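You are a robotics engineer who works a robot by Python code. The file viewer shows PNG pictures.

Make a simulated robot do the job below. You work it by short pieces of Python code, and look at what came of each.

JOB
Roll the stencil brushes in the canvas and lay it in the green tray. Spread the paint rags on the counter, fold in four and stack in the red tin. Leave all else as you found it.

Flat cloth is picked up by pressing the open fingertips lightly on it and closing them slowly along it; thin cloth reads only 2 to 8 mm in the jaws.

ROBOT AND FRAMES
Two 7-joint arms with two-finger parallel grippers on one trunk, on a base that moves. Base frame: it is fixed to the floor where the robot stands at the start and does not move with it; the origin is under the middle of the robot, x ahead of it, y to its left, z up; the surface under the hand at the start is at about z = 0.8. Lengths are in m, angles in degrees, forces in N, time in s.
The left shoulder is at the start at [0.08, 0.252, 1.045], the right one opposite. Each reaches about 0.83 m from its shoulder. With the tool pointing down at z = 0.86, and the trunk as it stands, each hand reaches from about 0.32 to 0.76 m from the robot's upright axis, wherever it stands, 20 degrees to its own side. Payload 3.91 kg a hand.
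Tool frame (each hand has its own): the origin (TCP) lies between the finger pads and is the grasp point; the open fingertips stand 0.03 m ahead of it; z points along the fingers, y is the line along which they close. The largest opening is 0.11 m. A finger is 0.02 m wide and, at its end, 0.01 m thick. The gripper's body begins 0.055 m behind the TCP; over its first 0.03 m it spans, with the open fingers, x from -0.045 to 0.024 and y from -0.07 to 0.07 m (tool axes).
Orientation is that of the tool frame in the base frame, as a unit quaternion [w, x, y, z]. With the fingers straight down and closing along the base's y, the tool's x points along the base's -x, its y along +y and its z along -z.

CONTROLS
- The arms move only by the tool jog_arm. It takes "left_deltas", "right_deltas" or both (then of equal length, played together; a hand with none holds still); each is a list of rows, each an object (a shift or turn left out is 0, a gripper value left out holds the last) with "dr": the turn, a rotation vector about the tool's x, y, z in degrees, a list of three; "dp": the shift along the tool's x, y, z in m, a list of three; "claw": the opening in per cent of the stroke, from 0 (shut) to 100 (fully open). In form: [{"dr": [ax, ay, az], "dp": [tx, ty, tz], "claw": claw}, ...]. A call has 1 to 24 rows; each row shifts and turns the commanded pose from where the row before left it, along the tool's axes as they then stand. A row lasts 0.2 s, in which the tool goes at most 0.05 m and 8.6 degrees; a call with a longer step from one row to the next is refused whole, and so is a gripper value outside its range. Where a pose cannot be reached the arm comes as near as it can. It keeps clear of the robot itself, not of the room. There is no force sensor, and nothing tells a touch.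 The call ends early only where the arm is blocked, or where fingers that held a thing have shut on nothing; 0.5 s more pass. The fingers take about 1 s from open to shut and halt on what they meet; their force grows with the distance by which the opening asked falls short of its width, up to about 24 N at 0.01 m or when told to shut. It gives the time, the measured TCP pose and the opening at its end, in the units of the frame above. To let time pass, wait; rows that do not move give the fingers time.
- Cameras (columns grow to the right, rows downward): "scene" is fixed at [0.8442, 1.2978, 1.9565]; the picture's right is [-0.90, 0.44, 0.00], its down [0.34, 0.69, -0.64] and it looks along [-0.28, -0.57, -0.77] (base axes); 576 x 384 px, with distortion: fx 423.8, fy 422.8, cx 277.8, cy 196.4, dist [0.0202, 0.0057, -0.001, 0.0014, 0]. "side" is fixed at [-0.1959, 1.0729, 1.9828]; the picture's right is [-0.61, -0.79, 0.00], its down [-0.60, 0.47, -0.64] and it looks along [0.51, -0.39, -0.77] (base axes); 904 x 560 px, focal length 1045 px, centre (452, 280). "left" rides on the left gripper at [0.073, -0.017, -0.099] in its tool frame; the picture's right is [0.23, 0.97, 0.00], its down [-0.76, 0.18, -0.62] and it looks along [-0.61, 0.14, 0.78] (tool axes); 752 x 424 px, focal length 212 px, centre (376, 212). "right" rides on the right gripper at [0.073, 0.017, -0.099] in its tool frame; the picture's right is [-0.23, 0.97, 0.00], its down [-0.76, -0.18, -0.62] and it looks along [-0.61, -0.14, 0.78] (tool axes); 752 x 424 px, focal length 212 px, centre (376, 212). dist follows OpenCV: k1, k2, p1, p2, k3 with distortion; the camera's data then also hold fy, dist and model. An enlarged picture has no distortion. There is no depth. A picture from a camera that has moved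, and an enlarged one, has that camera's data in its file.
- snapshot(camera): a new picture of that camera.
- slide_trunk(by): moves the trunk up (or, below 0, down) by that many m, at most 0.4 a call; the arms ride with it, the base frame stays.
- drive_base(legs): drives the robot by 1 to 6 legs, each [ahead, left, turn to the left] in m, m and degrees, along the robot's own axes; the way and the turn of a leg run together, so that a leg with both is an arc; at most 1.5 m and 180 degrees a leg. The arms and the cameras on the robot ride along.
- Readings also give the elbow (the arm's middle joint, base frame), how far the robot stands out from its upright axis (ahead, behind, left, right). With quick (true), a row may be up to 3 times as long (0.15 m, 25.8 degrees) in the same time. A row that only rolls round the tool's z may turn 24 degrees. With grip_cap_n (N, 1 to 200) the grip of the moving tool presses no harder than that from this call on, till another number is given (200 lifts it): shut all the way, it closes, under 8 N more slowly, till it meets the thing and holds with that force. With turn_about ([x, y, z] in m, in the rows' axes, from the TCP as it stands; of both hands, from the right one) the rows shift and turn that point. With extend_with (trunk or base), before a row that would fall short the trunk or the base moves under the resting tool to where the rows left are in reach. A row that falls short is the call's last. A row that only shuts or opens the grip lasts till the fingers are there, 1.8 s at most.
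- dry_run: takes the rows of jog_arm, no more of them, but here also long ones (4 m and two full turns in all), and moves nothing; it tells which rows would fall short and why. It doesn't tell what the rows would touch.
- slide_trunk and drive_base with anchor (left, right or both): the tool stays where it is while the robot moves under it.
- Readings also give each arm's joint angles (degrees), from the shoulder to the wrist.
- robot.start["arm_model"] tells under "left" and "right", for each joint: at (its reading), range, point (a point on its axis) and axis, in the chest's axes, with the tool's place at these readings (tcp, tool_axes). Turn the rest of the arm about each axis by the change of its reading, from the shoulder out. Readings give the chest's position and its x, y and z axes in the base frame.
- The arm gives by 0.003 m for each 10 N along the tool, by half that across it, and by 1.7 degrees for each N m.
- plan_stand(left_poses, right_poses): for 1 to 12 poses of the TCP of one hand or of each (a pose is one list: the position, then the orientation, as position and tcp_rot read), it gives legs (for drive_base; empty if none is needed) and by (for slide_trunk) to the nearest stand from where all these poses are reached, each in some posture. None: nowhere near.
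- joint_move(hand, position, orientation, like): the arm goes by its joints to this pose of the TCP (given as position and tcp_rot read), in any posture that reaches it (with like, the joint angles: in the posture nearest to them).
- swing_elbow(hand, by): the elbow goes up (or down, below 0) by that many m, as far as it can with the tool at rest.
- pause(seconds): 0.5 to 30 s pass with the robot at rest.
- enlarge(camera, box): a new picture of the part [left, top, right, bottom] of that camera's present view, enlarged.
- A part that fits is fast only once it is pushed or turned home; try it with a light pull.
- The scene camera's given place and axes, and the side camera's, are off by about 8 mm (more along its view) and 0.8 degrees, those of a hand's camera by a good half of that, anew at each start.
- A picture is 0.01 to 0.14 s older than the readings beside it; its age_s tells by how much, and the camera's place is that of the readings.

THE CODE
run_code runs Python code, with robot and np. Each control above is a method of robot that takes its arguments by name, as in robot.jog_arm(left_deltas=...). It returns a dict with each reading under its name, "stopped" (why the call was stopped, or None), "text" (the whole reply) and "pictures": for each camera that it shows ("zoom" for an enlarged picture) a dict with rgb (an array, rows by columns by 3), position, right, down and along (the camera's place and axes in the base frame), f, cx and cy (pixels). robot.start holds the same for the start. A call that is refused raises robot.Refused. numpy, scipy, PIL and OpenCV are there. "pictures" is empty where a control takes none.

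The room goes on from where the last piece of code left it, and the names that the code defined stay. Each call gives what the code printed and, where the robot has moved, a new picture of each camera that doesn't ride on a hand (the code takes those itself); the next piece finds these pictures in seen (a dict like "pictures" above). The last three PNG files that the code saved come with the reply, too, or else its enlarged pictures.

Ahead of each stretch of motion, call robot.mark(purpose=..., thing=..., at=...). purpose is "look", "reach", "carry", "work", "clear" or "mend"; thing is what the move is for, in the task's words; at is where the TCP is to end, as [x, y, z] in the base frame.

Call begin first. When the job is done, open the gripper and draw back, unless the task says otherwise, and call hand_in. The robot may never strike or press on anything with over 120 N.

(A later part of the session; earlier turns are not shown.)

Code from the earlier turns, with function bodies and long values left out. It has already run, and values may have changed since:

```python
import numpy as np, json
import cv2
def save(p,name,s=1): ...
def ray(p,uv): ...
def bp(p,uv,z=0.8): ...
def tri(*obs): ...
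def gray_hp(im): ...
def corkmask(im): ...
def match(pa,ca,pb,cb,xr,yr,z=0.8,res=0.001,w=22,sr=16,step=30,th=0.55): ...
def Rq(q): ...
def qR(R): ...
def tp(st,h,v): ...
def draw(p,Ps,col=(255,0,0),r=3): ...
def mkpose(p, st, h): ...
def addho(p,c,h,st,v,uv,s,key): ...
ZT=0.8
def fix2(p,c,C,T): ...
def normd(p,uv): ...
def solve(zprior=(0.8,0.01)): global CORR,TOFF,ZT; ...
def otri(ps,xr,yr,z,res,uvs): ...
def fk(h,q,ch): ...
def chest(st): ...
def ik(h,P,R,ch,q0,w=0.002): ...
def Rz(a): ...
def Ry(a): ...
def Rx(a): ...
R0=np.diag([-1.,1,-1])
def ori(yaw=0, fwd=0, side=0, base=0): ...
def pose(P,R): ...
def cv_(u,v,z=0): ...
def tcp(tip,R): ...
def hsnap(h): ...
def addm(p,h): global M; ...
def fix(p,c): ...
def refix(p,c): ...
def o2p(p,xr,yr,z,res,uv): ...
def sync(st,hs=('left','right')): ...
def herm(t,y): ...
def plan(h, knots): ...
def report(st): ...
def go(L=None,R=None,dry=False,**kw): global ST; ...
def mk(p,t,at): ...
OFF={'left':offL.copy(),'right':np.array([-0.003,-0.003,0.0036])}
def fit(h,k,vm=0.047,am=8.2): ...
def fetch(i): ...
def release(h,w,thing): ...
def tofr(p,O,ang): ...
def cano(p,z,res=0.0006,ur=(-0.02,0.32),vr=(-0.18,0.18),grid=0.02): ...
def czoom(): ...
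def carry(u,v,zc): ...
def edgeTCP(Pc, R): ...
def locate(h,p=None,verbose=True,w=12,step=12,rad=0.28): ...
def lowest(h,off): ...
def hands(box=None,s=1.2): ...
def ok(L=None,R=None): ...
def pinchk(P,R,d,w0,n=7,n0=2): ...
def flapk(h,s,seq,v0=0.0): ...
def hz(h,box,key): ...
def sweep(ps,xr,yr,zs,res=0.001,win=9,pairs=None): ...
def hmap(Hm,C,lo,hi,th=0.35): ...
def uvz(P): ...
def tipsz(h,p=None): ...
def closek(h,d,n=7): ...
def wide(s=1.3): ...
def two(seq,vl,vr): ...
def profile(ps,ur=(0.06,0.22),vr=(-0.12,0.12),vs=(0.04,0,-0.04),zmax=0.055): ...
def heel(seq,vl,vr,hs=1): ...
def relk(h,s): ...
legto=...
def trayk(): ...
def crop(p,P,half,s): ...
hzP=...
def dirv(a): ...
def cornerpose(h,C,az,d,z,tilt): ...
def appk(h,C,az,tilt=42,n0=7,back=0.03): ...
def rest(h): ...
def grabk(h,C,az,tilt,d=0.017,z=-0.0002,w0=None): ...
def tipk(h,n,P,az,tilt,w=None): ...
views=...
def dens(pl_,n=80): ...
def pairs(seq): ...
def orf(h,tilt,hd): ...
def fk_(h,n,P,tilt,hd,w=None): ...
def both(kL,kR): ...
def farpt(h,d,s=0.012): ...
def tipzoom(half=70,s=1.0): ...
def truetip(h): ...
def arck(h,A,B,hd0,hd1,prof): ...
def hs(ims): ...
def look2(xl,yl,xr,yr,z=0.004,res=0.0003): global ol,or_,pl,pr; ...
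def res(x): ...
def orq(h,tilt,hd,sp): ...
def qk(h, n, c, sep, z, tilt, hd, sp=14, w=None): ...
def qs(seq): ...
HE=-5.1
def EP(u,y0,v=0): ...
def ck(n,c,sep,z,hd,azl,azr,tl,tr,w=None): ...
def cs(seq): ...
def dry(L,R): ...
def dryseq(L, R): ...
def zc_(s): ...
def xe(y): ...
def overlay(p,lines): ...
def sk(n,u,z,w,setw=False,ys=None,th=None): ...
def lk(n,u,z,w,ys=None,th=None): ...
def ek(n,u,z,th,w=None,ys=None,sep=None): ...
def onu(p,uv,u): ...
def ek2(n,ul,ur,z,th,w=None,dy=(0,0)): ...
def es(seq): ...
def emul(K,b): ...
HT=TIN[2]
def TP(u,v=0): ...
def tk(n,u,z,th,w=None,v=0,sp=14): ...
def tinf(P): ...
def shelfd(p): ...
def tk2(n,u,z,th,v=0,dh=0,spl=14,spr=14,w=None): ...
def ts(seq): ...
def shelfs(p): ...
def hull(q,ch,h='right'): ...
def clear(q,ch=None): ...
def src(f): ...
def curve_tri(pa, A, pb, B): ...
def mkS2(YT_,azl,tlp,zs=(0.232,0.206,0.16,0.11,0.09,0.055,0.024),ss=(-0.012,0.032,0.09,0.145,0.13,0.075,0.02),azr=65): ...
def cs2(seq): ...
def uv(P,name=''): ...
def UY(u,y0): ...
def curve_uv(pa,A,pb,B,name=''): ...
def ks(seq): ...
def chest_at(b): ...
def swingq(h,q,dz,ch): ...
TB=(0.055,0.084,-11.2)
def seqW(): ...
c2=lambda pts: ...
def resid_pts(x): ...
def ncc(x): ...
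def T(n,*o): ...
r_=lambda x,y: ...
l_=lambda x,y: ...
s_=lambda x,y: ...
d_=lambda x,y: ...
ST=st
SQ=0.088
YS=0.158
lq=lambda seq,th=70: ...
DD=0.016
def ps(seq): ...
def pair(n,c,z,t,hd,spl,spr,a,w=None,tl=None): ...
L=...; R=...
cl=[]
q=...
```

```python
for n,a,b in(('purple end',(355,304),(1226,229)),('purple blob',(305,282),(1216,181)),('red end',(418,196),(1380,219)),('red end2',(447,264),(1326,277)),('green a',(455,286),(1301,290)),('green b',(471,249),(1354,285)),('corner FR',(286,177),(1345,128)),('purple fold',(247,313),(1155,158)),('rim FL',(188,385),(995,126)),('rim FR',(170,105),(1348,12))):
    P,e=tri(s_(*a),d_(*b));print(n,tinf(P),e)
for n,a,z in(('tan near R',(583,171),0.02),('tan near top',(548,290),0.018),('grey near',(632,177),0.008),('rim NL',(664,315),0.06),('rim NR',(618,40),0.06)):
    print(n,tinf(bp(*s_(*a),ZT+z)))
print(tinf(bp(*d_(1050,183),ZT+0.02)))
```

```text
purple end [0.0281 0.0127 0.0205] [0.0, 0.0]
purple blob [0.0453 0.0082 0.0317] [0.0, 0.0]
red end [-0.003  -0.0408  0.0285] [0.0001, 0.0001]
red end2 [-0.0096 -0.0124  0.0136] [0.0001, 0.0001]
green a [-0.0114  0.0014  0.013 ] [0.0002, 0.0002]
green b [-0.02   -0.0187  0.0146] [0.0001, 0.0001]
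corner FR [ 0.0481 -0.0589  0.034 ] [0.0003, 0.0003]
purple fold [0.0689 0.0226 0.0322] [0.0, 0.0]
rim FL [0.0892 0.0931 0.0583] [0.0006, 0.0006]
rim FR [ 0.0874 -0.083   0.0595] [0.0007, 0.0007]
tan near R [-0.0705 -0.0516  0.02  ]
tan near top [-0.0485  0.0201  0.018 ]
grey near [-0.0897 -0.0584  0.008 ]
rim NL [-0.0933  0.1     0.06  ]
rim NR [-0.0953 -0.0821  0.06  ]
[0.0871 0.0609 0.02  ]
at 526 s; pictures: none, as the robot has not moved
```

```python
TB2=(0.046,0.099,-11.0)
mk('carry','paint rags',tcp(np.r_[TP(-0.02),ZT+0.045],R0))
st=robot.swing_elbow(hand='right',by=-0.12);ST=st;print(st['stopped'],st['right_elbow'],st['right_joint angles'],clear(st['right_joint angles'],chest_at(TB2)))
def pt(seq):
    # (n,u,z,tilt,v,dh,spl,spr,a,w)
    return ps([(k[0],TP(k[1],k[4]),k[2],k[3],HT+k[5],k[6],k[7],k[8],k[9] if len(k)>9 else None) for k in seq])
def chk(R):
    q=ST['right_joint angles'];cl=[]
    for k in R:
        q=ik('right',k[1],k[2],chest(ST),q)[0];cl.append(np.round(clear(q),3))
    print(cl);return min(min(c) for c in cl)
if clear(st['right_joint angles'],chest_at(TB2))[0]>0.08:
    st=robot.drive_base(legs=[legto(*TB2)]);ST=st;sync(st);print(st['robot x, y, heading'],st['stopped'],clear(st['right_joint angles']));report(st)
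    OFF['left']=np.array([-0.003,0.001,-0.0026]);OFF['right']=np.array([0.0,0.001,0.0055])
    L,R=pt([(4,-0.03,0.198,48,0.008,-6,24,0,20),(3,0.03,0.168,48,0.008,-6,24,0,20)])
    if chk(R)>0.035 and dry(L,R):
        go(L=L,R=R);print(clear(ST['right_joint angles']),ST['right_elbow'])
        pl,ol=locate('left');pr,or_=locate('right');hands();views((0.55,0.77),(-0.25,-0.03),(0.8,0.97))
```

```text
None [0.207, -0.1821, 1.0292] [58.2, 17.3, -60.7, 116.7, 5.9, -102.9, -23.8] [0.187 0.178]
[0.0438, 0.098, -11.4] None [0.186 0.177]
left [0.5458 0.0355 1.0177] off mm [0. 0. 0.] deg [0. 0. 0.] w 0.0042 [68.8, 32.6, -70.8, 114.0, 29.5, -61.0, -24.7]
right [ 0.503  -0.0561  1.025 ] off mm [0. 0. 0.] deg [0. 0. 0.] w 0.0044 [58.2, 17.4, -60.7, 116.7, 6.0, -102.7, -23.9]
[array([0.084, 0.052]), array([0.053, 0.052])]
7 every row is in reach
left [ 0.6942 -0.0846  0.9771] off mm [ 0.  -2.9  2. ] deg [-0.3  0.3 -0.2] w 0.0042 [78.2, 4.6, -73.1, 55.5, 49.3, -36.9, -52.7]
right [ 0.6539 -0.1745  0.984 ] off mm [0.2 0.4 0.2] deg [ 0.2 -0.1  0.2] w 0.0044 [64.5, 19.1, -54.0, 81.9, 13.0, -73.2, -35.6]
[0.052 0.052] [0.258, -0.289, 1.0608]
few matches 5
right n 43 tip offset mm [-0.9  2.5  6. ] rot [ 0.31 -0.08 -0.52] sd [1.5 1.6 0.4] rms 0.16
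at 532 s; pictures: scene, side, hands.png, g.png
```

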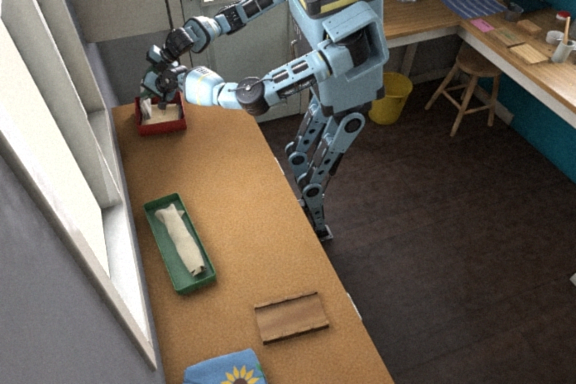

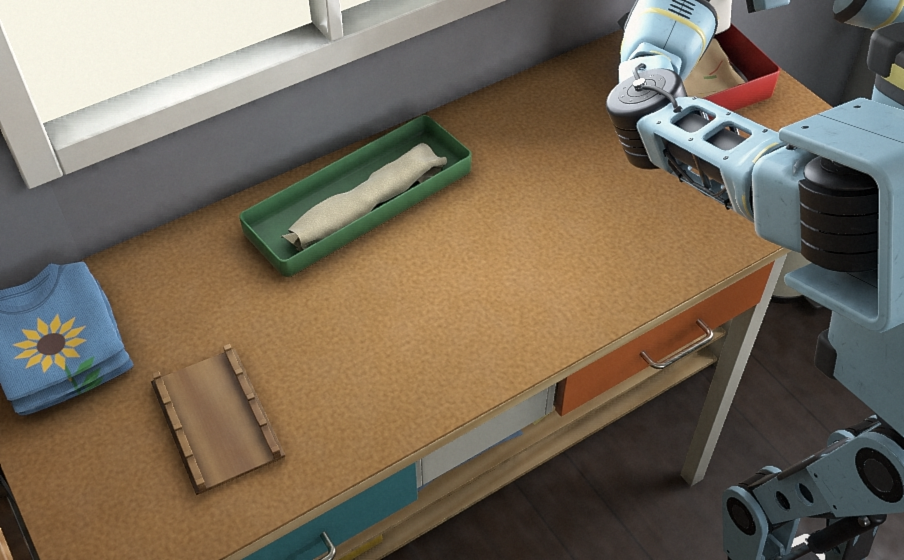

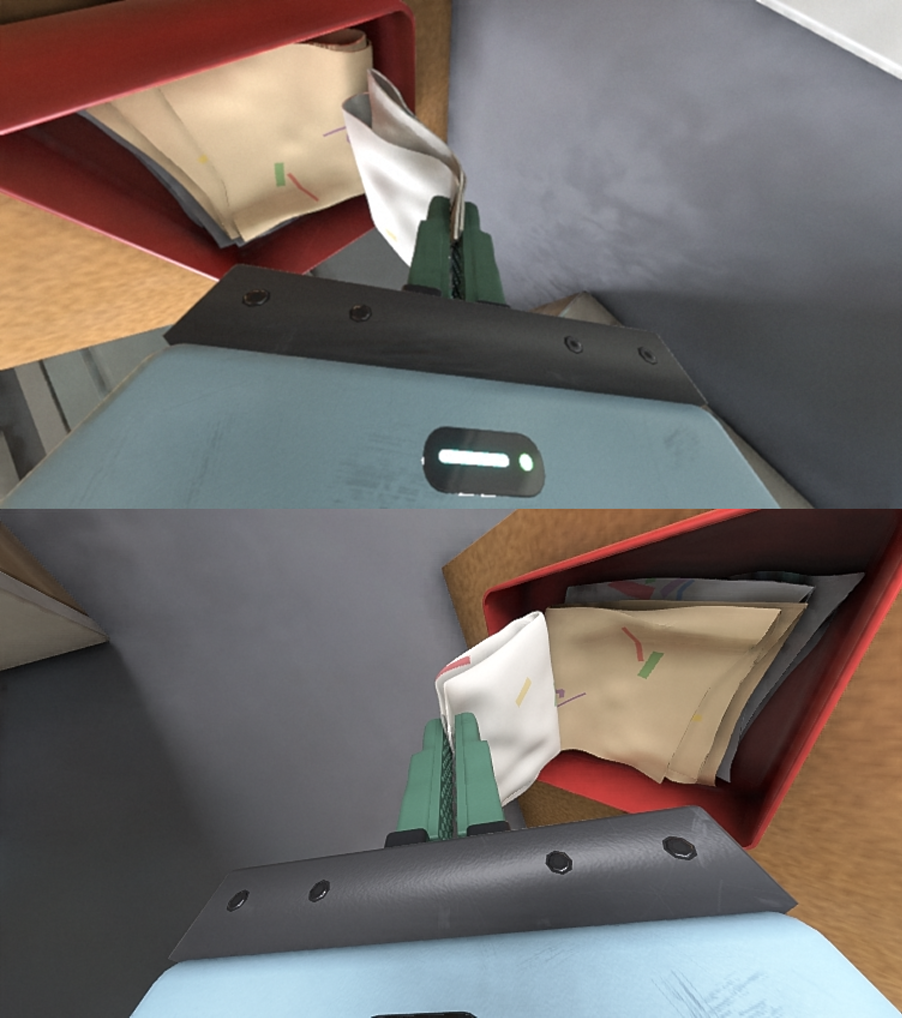

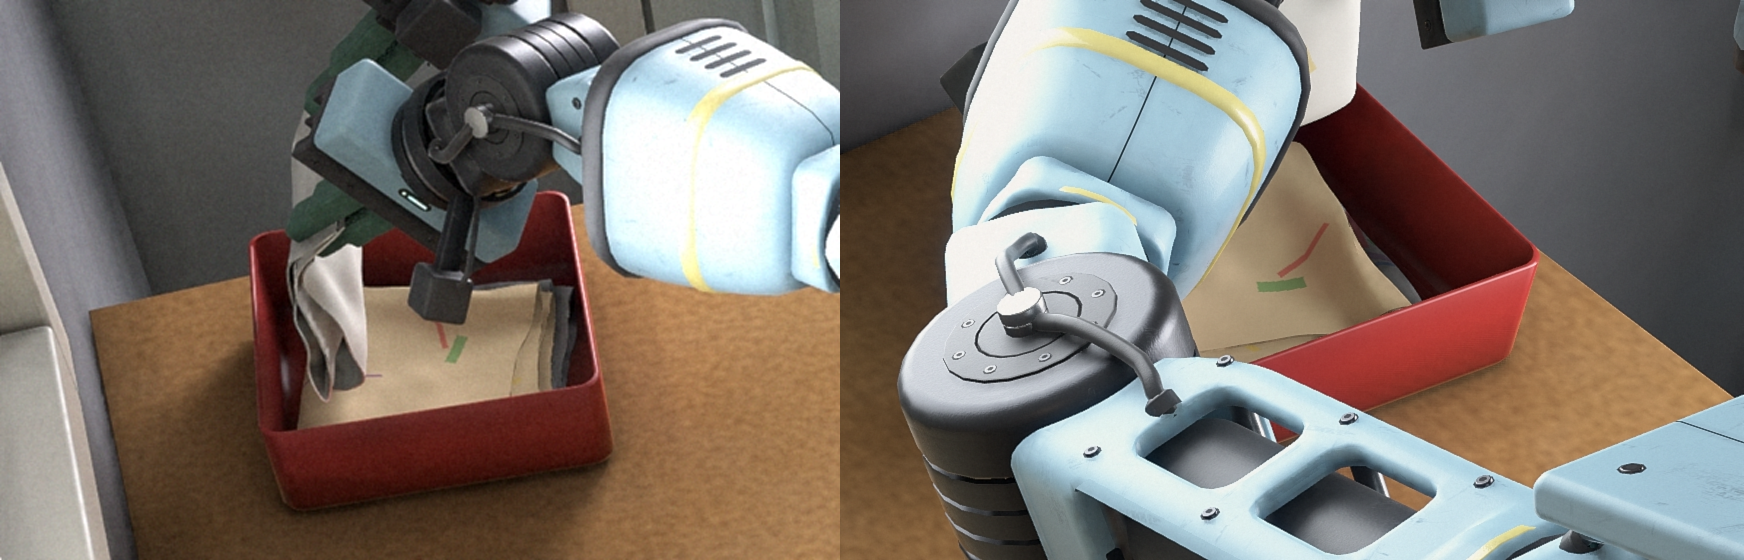

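```python
P,e=tri(s_(325,402),(pl,(372/1.2,69/1.2)));print('L inner',tinf(P),e)
P,e=tri(s_(364,378),(pl,(343/1.2,103/1.2)));print('L outer',tinf(P),e)
P,e=tri(d_(1353,100),(pr,(541/1.2,(613-509)/1.2)));print('R',tinf(P),e)
print(tinf(truetip('left')),tinf(truetip('right')))
for n,px,z in(('tan near L',(714,785),0.012),('tan nearL top',(665,781),0.016),('tan far L',(562,749),0.03),('tan near R',(806,604),0.014),('tan near R top',(782,609),0.02)): print(n,tinf(bp(pr,(px[0]/1.2,(px[1]-509)/1.2),ZT+z)))
```

```text
L inner [0.0582 0.0678 0.0543] [0.0028, 0.0028]
L outer [0.035  0.0547 0.0553] [0.002, 0.002]
R [ 0.0289 -0.0672  0.0701] [0.0015, 0.0015]
[0.0405 0.0482 0.155 ] [ 0.0256 -0.0351  0.1682]
tan near L [-0.0663  0.0878  0.012 ]
tan nearL top [-0.0369  0.0926  0.016 ]
tan far L [0.0495 0.0723 0.03  ]
tan near R [-0.077  -0.0379  0.014 ]
tan near R top [-0.0701 -0.0385  0.02  ]
at 532 s; pictures: none, as the robot has not moved
```

```python
def pt2(seq):
    # (n,u,z,tilt,v,dh,spl,spr,du,dz,w)
    kl=[];kr=[]
    for k in seq:
        n,u,z,t,v,dh,a,b,du,dz=k[:10];w=k[10] if len(k)>10 else None
        kl.append(qk('left',n,TP(u+du,v),SQ,z+dz,t,HT+dh,a,w));kr.append(qk('right',n,TP(u,v),SQ,z,t,HT+dh,b,w))
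    return both(kl,kr)
OFF['right']=np.array([-0.0005,0.002,0.006])
v_=0.014
L,R=pt2([(2,0.049,0.146,48,v_,-6,24,0,0.003,-0.011),(2,0.042,0.123,46,v_,-6,24,0,0.005,-0.008),(3,0.005,0.087,34,v_+0.001,-6,24,0,0.009,-0.006),(2,-0.022,0.058,24,v_+0.002,-5,22,1,0.012,-0.004),(2,-0.032,0.041,20,v_+0.002,-5,22,1,0.013,-0.003)])
if chk(R)>0.03 and dry(L,R):
    mk('carry','paint rags',L[-1][1]);go(L=L,R=R);print(clear(ST['right_joint angles']),ST['right_elbow'])
    hands();views((0.55,0.77),(-0.25,-0.03),(0.8,0.9))
```

```text
[array([0.051, 0.067]), array([0.057, 0.082]), array([0.061, 0.095]), array([0.057, 0.109]), array([0.057, 0.121])]
11 every row is in reach
left [ 0.6495 -0.0709  0.8697] off mm [-2.2 -4.5  1.8] deg [-0.6 -0.1 -0.4] w 0.0042 [75.8, -6.1, -70.3, 31.8, 70.0, -51.3, -68.6]
right [ 0.6077 -0.1589  0.8659] off mm [0.6 1.2 1.5] deg [ 0.6 -0.6 -0.1] w 0.0044 [61.1, 14.5, -51.9, 67.6, 31.6, -78.1, -46.1]
[0.056 0.121] [0.257, -0.2631, 1.043]
at 535 s; pictures: scene, side, hands.png, g.png
```

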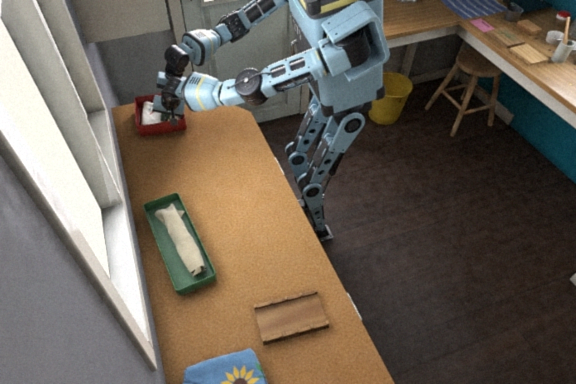

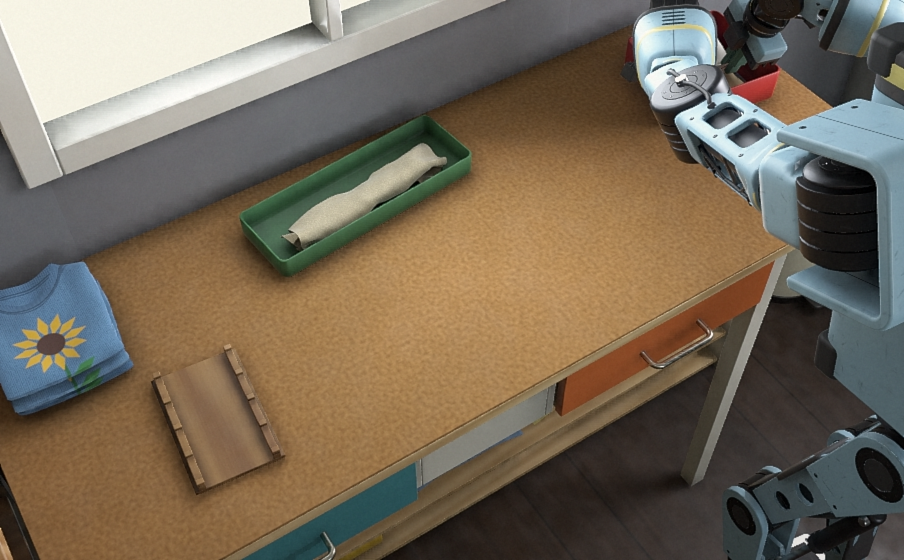

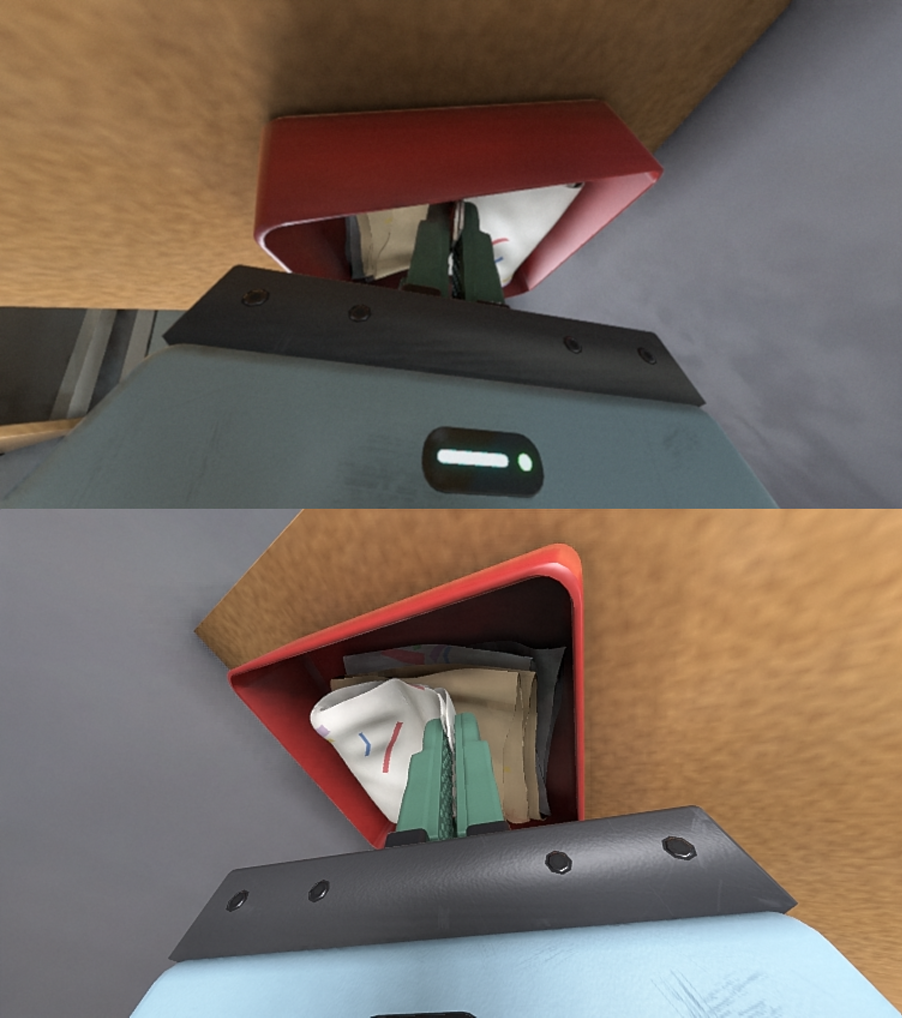

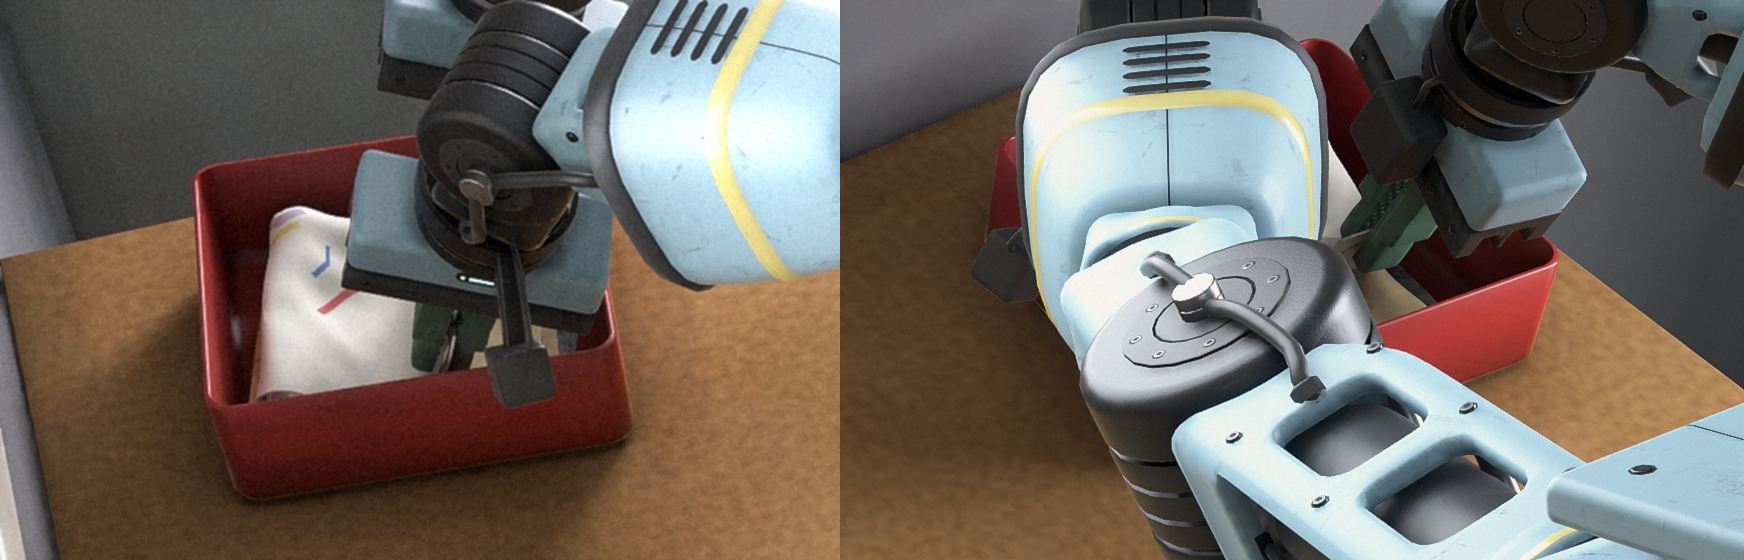

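```python
L,R=pt2([(2,-0.034,0.042,20,v_+0.002,-5,22,1,0.012,-0.002,0.024),(1,-0.034,0.043,20,v_+0.002,-5,22,1,0.012,-0.002),(3,-0.046,0.078,21,v_+0.003,-5,22,1,0.006,0.0),(3,-0.078,0.132,25,v_+0.012,-5,22,1,0.0,0.0)])
if chk(R)>0.03 and dry(L,R):
    mk('clear','paint rags',L[-1][1]);go(L=L,R=R);print(clear(ST['right_joint angles']),ST['right_elbow'])
    hands();views((0.55,0.77),(-0.25,-0.03),(0.8,0.9))
```

```text
[array([0.058, 0.12 ]), array([0.058, 0.119]), array([0.056, 0.09 ]), array([0.077, 0.074])]
9 every row is in reach
left [ 0.5943 -0.0442  0.9607] off mm [ 0.5 -0.2 -0.3] deg [-0.3 -0.  -0.1] w 0.024 [77.8, 13.5, -75.0, 77.8, 58.3, -60.9, -38.2]
right [ 0.5616 -0.1408  0.9548] off mm [-0.1 -0.5  0.4] deg [ 0.1 -0.1 -0.2] w 0.024 [61.3, 21.2, -52.1, 92.9, 31.0, -93.0, -36.2]
[0.075 0.074] [0.2441, -0.2989, 1.049]
at 537 s; pictures: scene, side, hands.png, g.png
```

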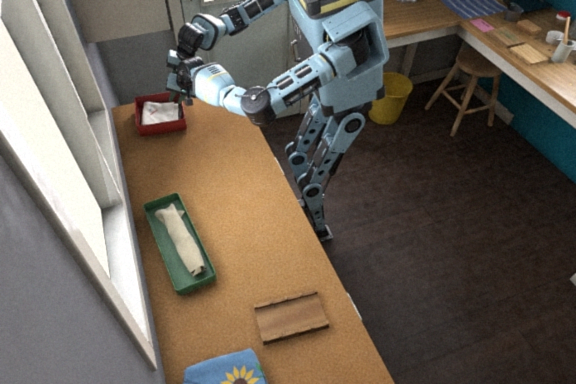

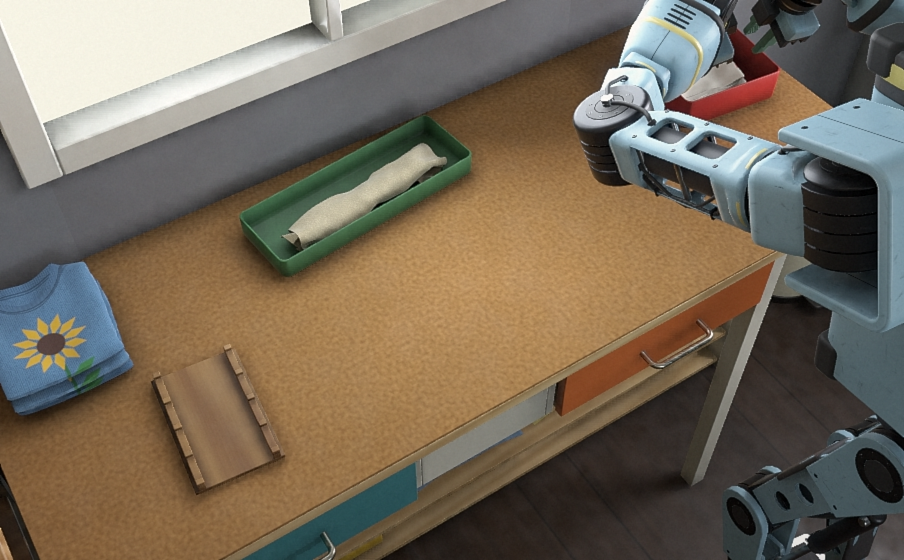

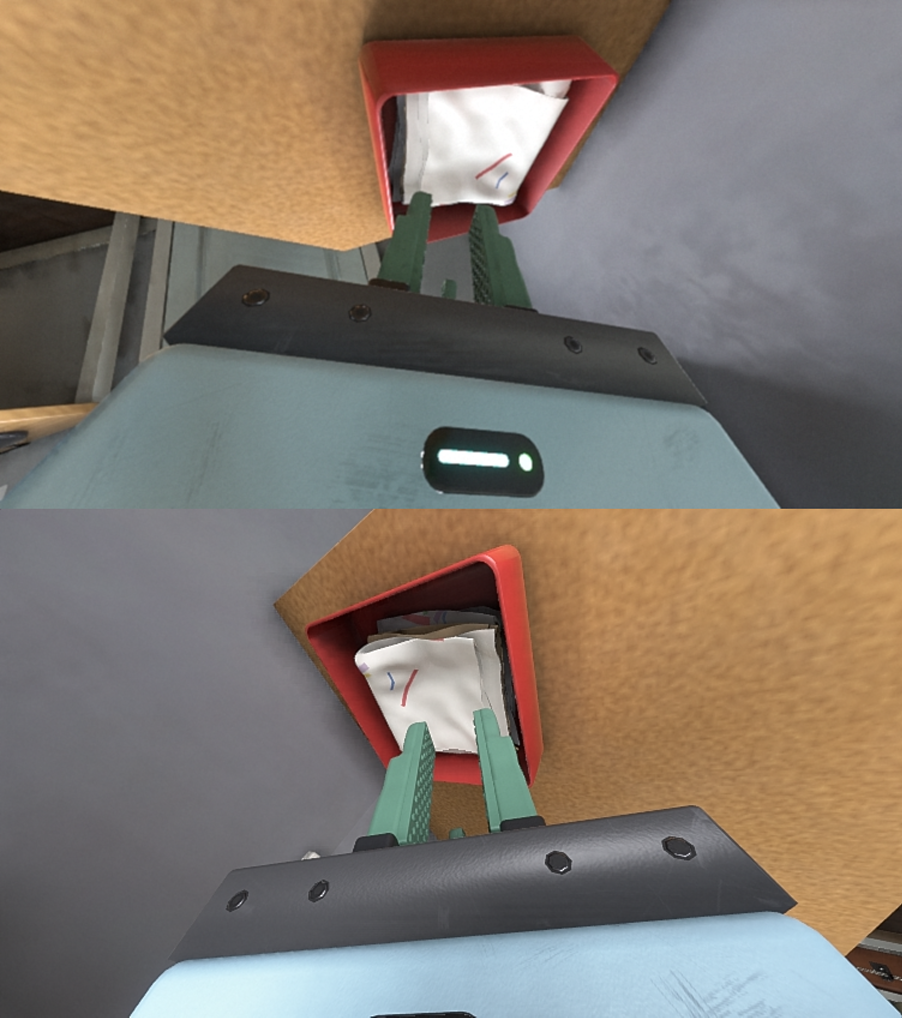

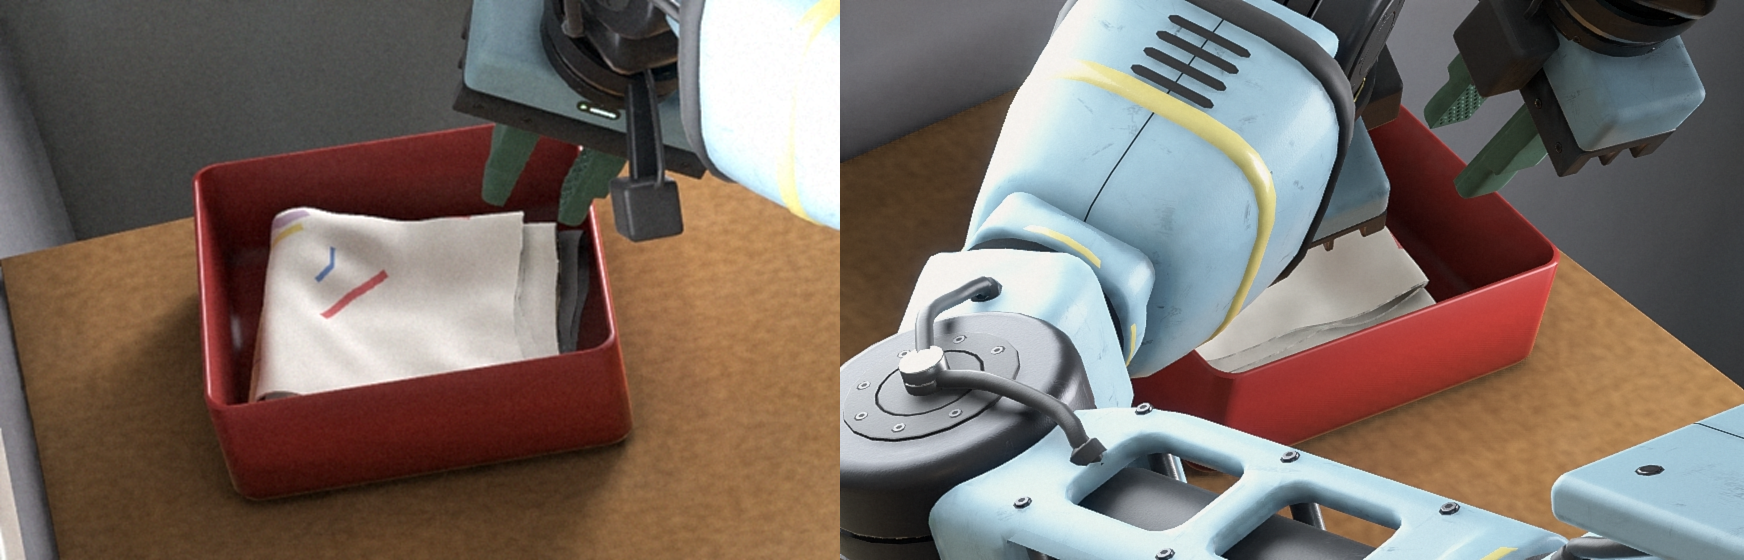

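```python
pl=fix(hsnap('left'),'left');pr=fix(hsnap('right'),'right')
C=np.r_[TP(0.0,0.005)[:2],ZT+0.03]
zl=hzP('left',pl,C,130);zr=hzP('right',pr,C,130);save(hs([zl['rgb'],zr['rgb']]),'a',1.2)
p0=robot.start['pictures'];print(list(p0))
save(np.hstack([cv2.resize(p0['scene']['rgb'],(840,560),interpolation=cv2.INTER_CUBIC),p0['side']['rgb']]),'start')
```

```text
['scene', 'right', 'left', 'side']
at 537 s; pictures: a.png, start.png
```

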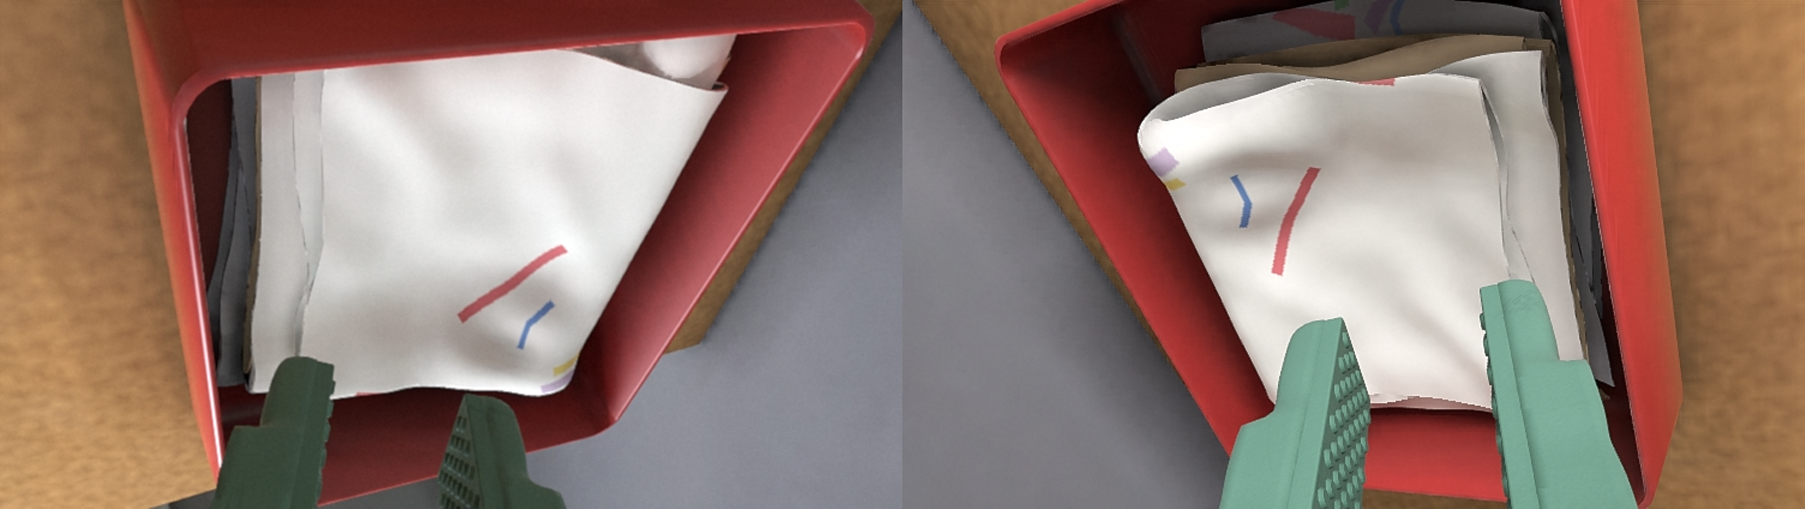

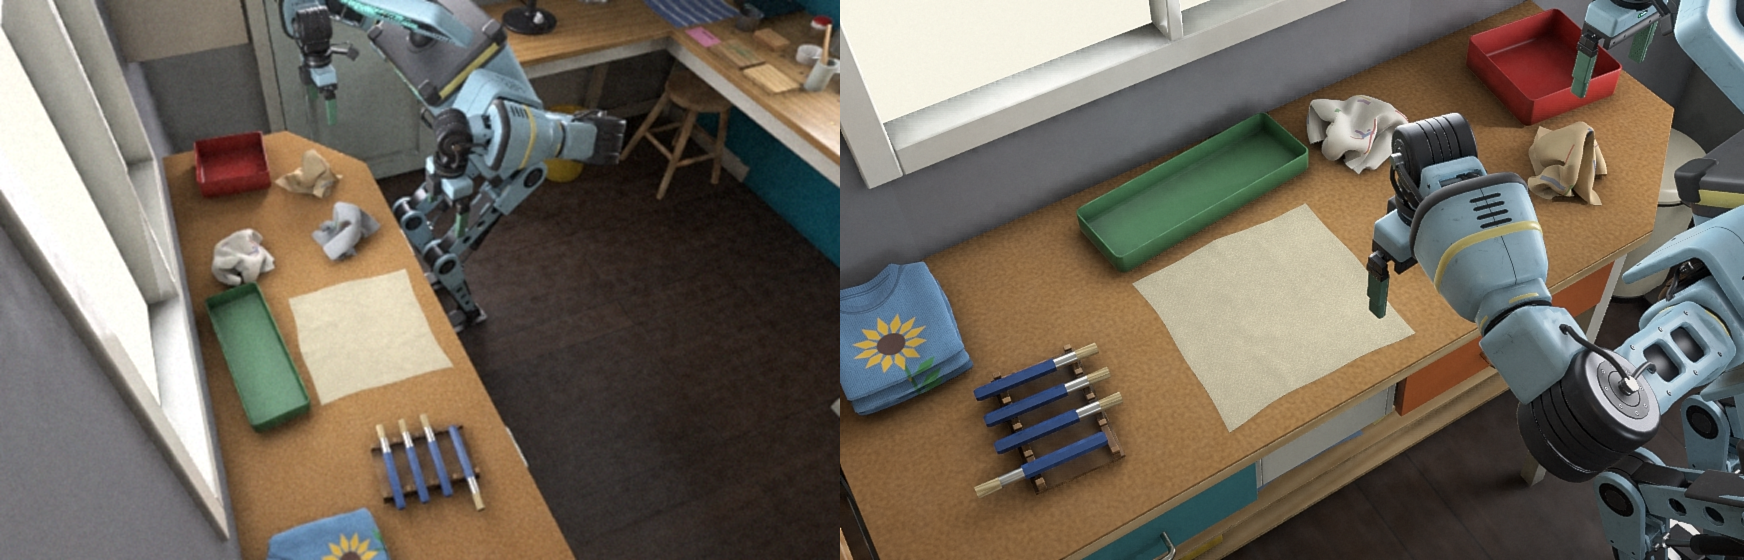

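```python
kL=[qk('left',6,TP(-0.19,0.11),SQ,0.175,28,HT-5,22,0.09)];kR=[qk('right',6,TP(-0.19,0.03),SQ,0.17,28,HT-5,4,0.09)]
L,R=both(kL,kR)
if chk(R)>0.05 and dry(L,R):
    mk('clear','paint rags',L[-1][1]);go(L=L,R=R);print(clear(ST['right_joint angles']),ST['right_elbow'])
    views((0.57,0.77),(-0.25,-0.04),(0.8,0.86),'tin')
    views((0.60,0.82),(0.28,0.68),(0.8,0.85),'tray')
```

```text
[array([0.155, 0.152])]
6 every row is in reach
left [0.4995 0.0606 1.0035] off mm [-0.4 -0.8  0.2] deg [-0.3 -0.  -0. ] w 0.0898 [74.8, 35.6, -73.9, 116.8, 52.0, -68.7, -22.3]
right [ 0.4512 -0.1155  0.9911] off mm [ 0.1 -0.7 -0.5] deg [-0.1  0.   0. ] w 0.0902 [53.5, 28.3, -51.2, 122.3, 30.1, -104.8, -25.0]
[0.155 0.151] [0.1981, -0.3299, 1.0282]
at 539 s; pictures: scene, side, tin.png, tray.png
```

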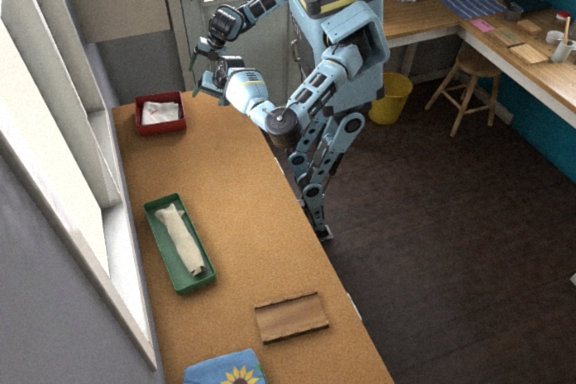

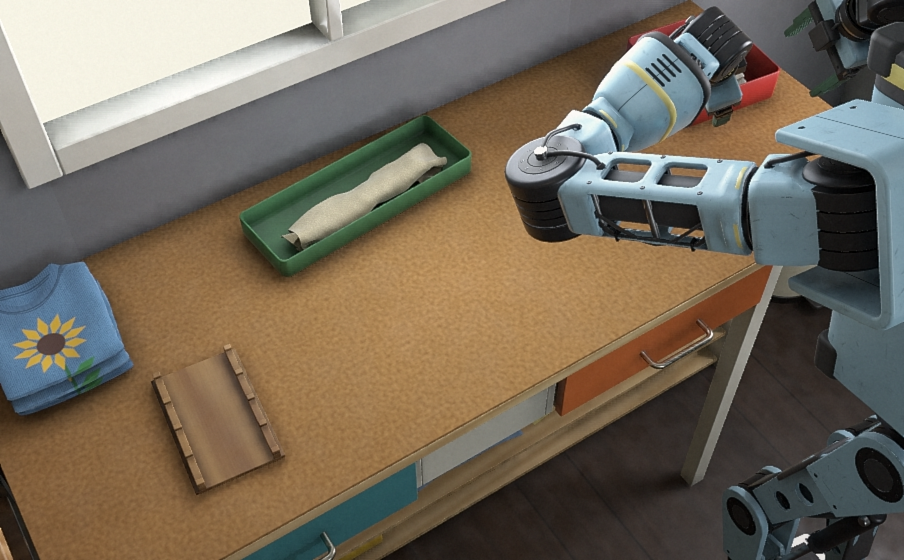

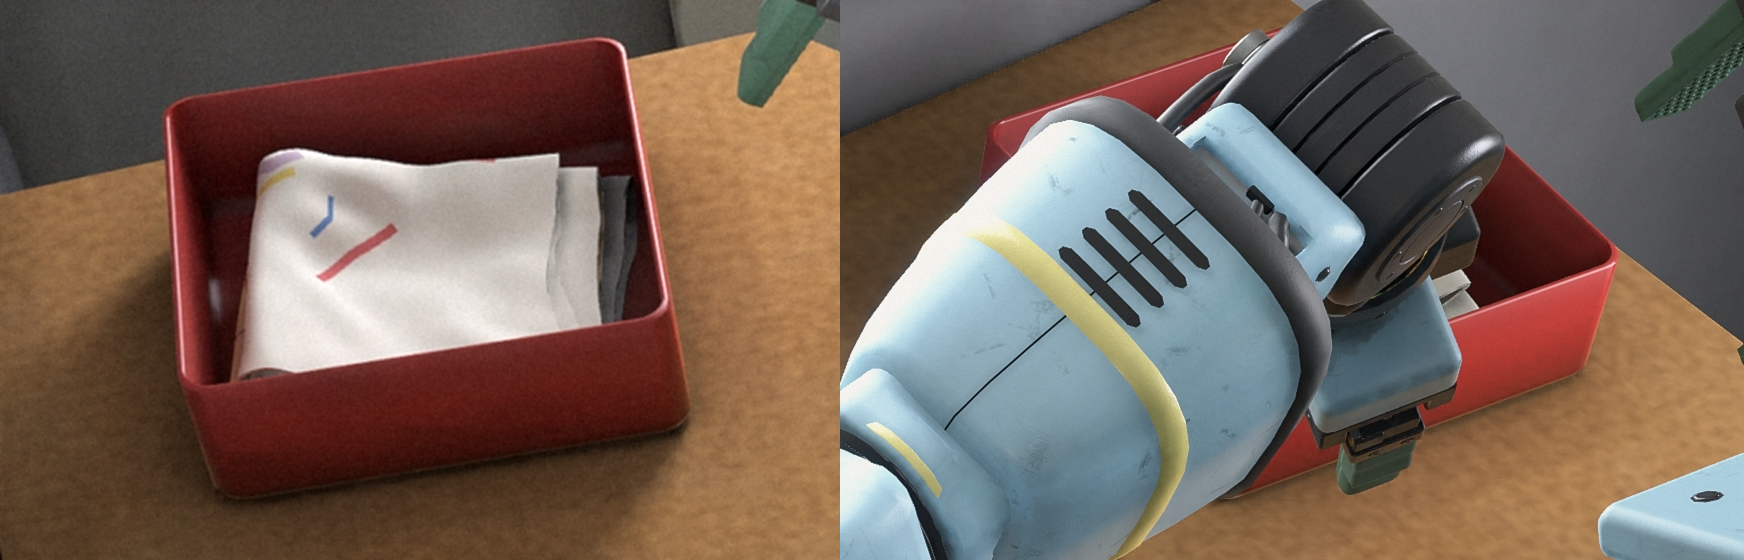

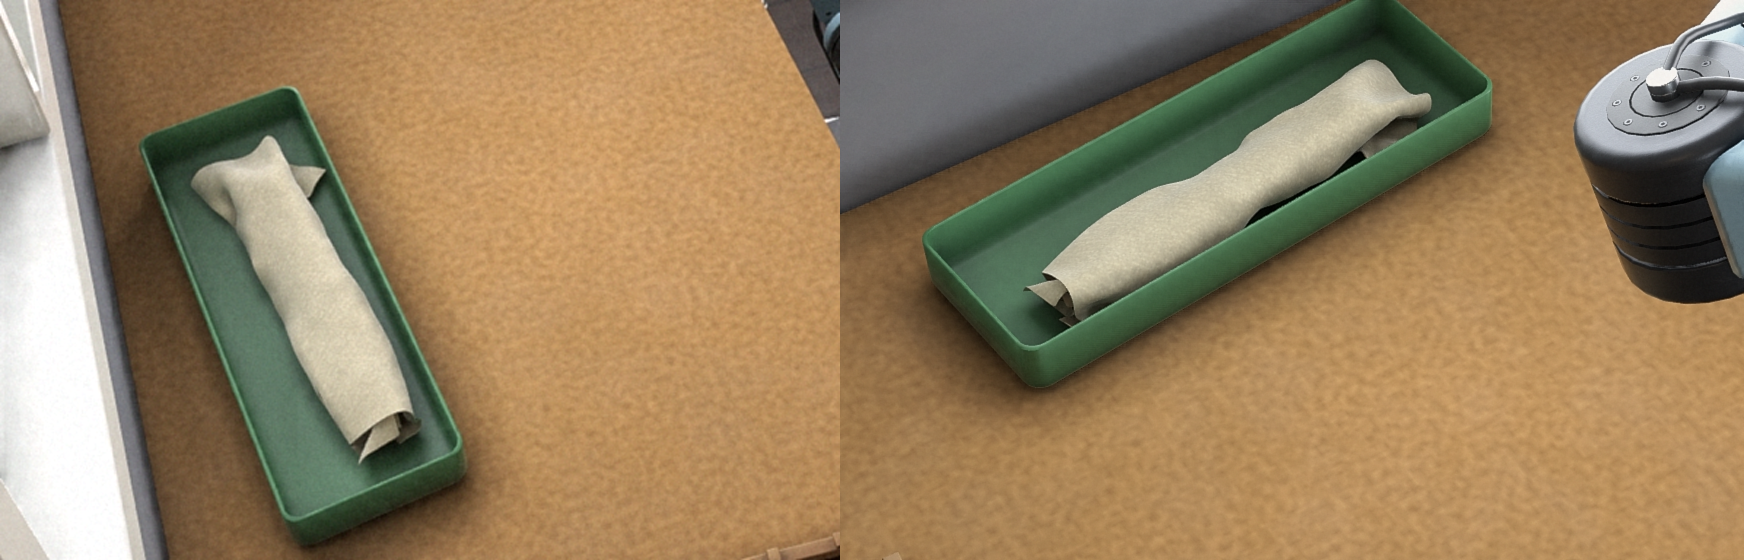

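Request:
hand_in()

```text
Handed in.
```

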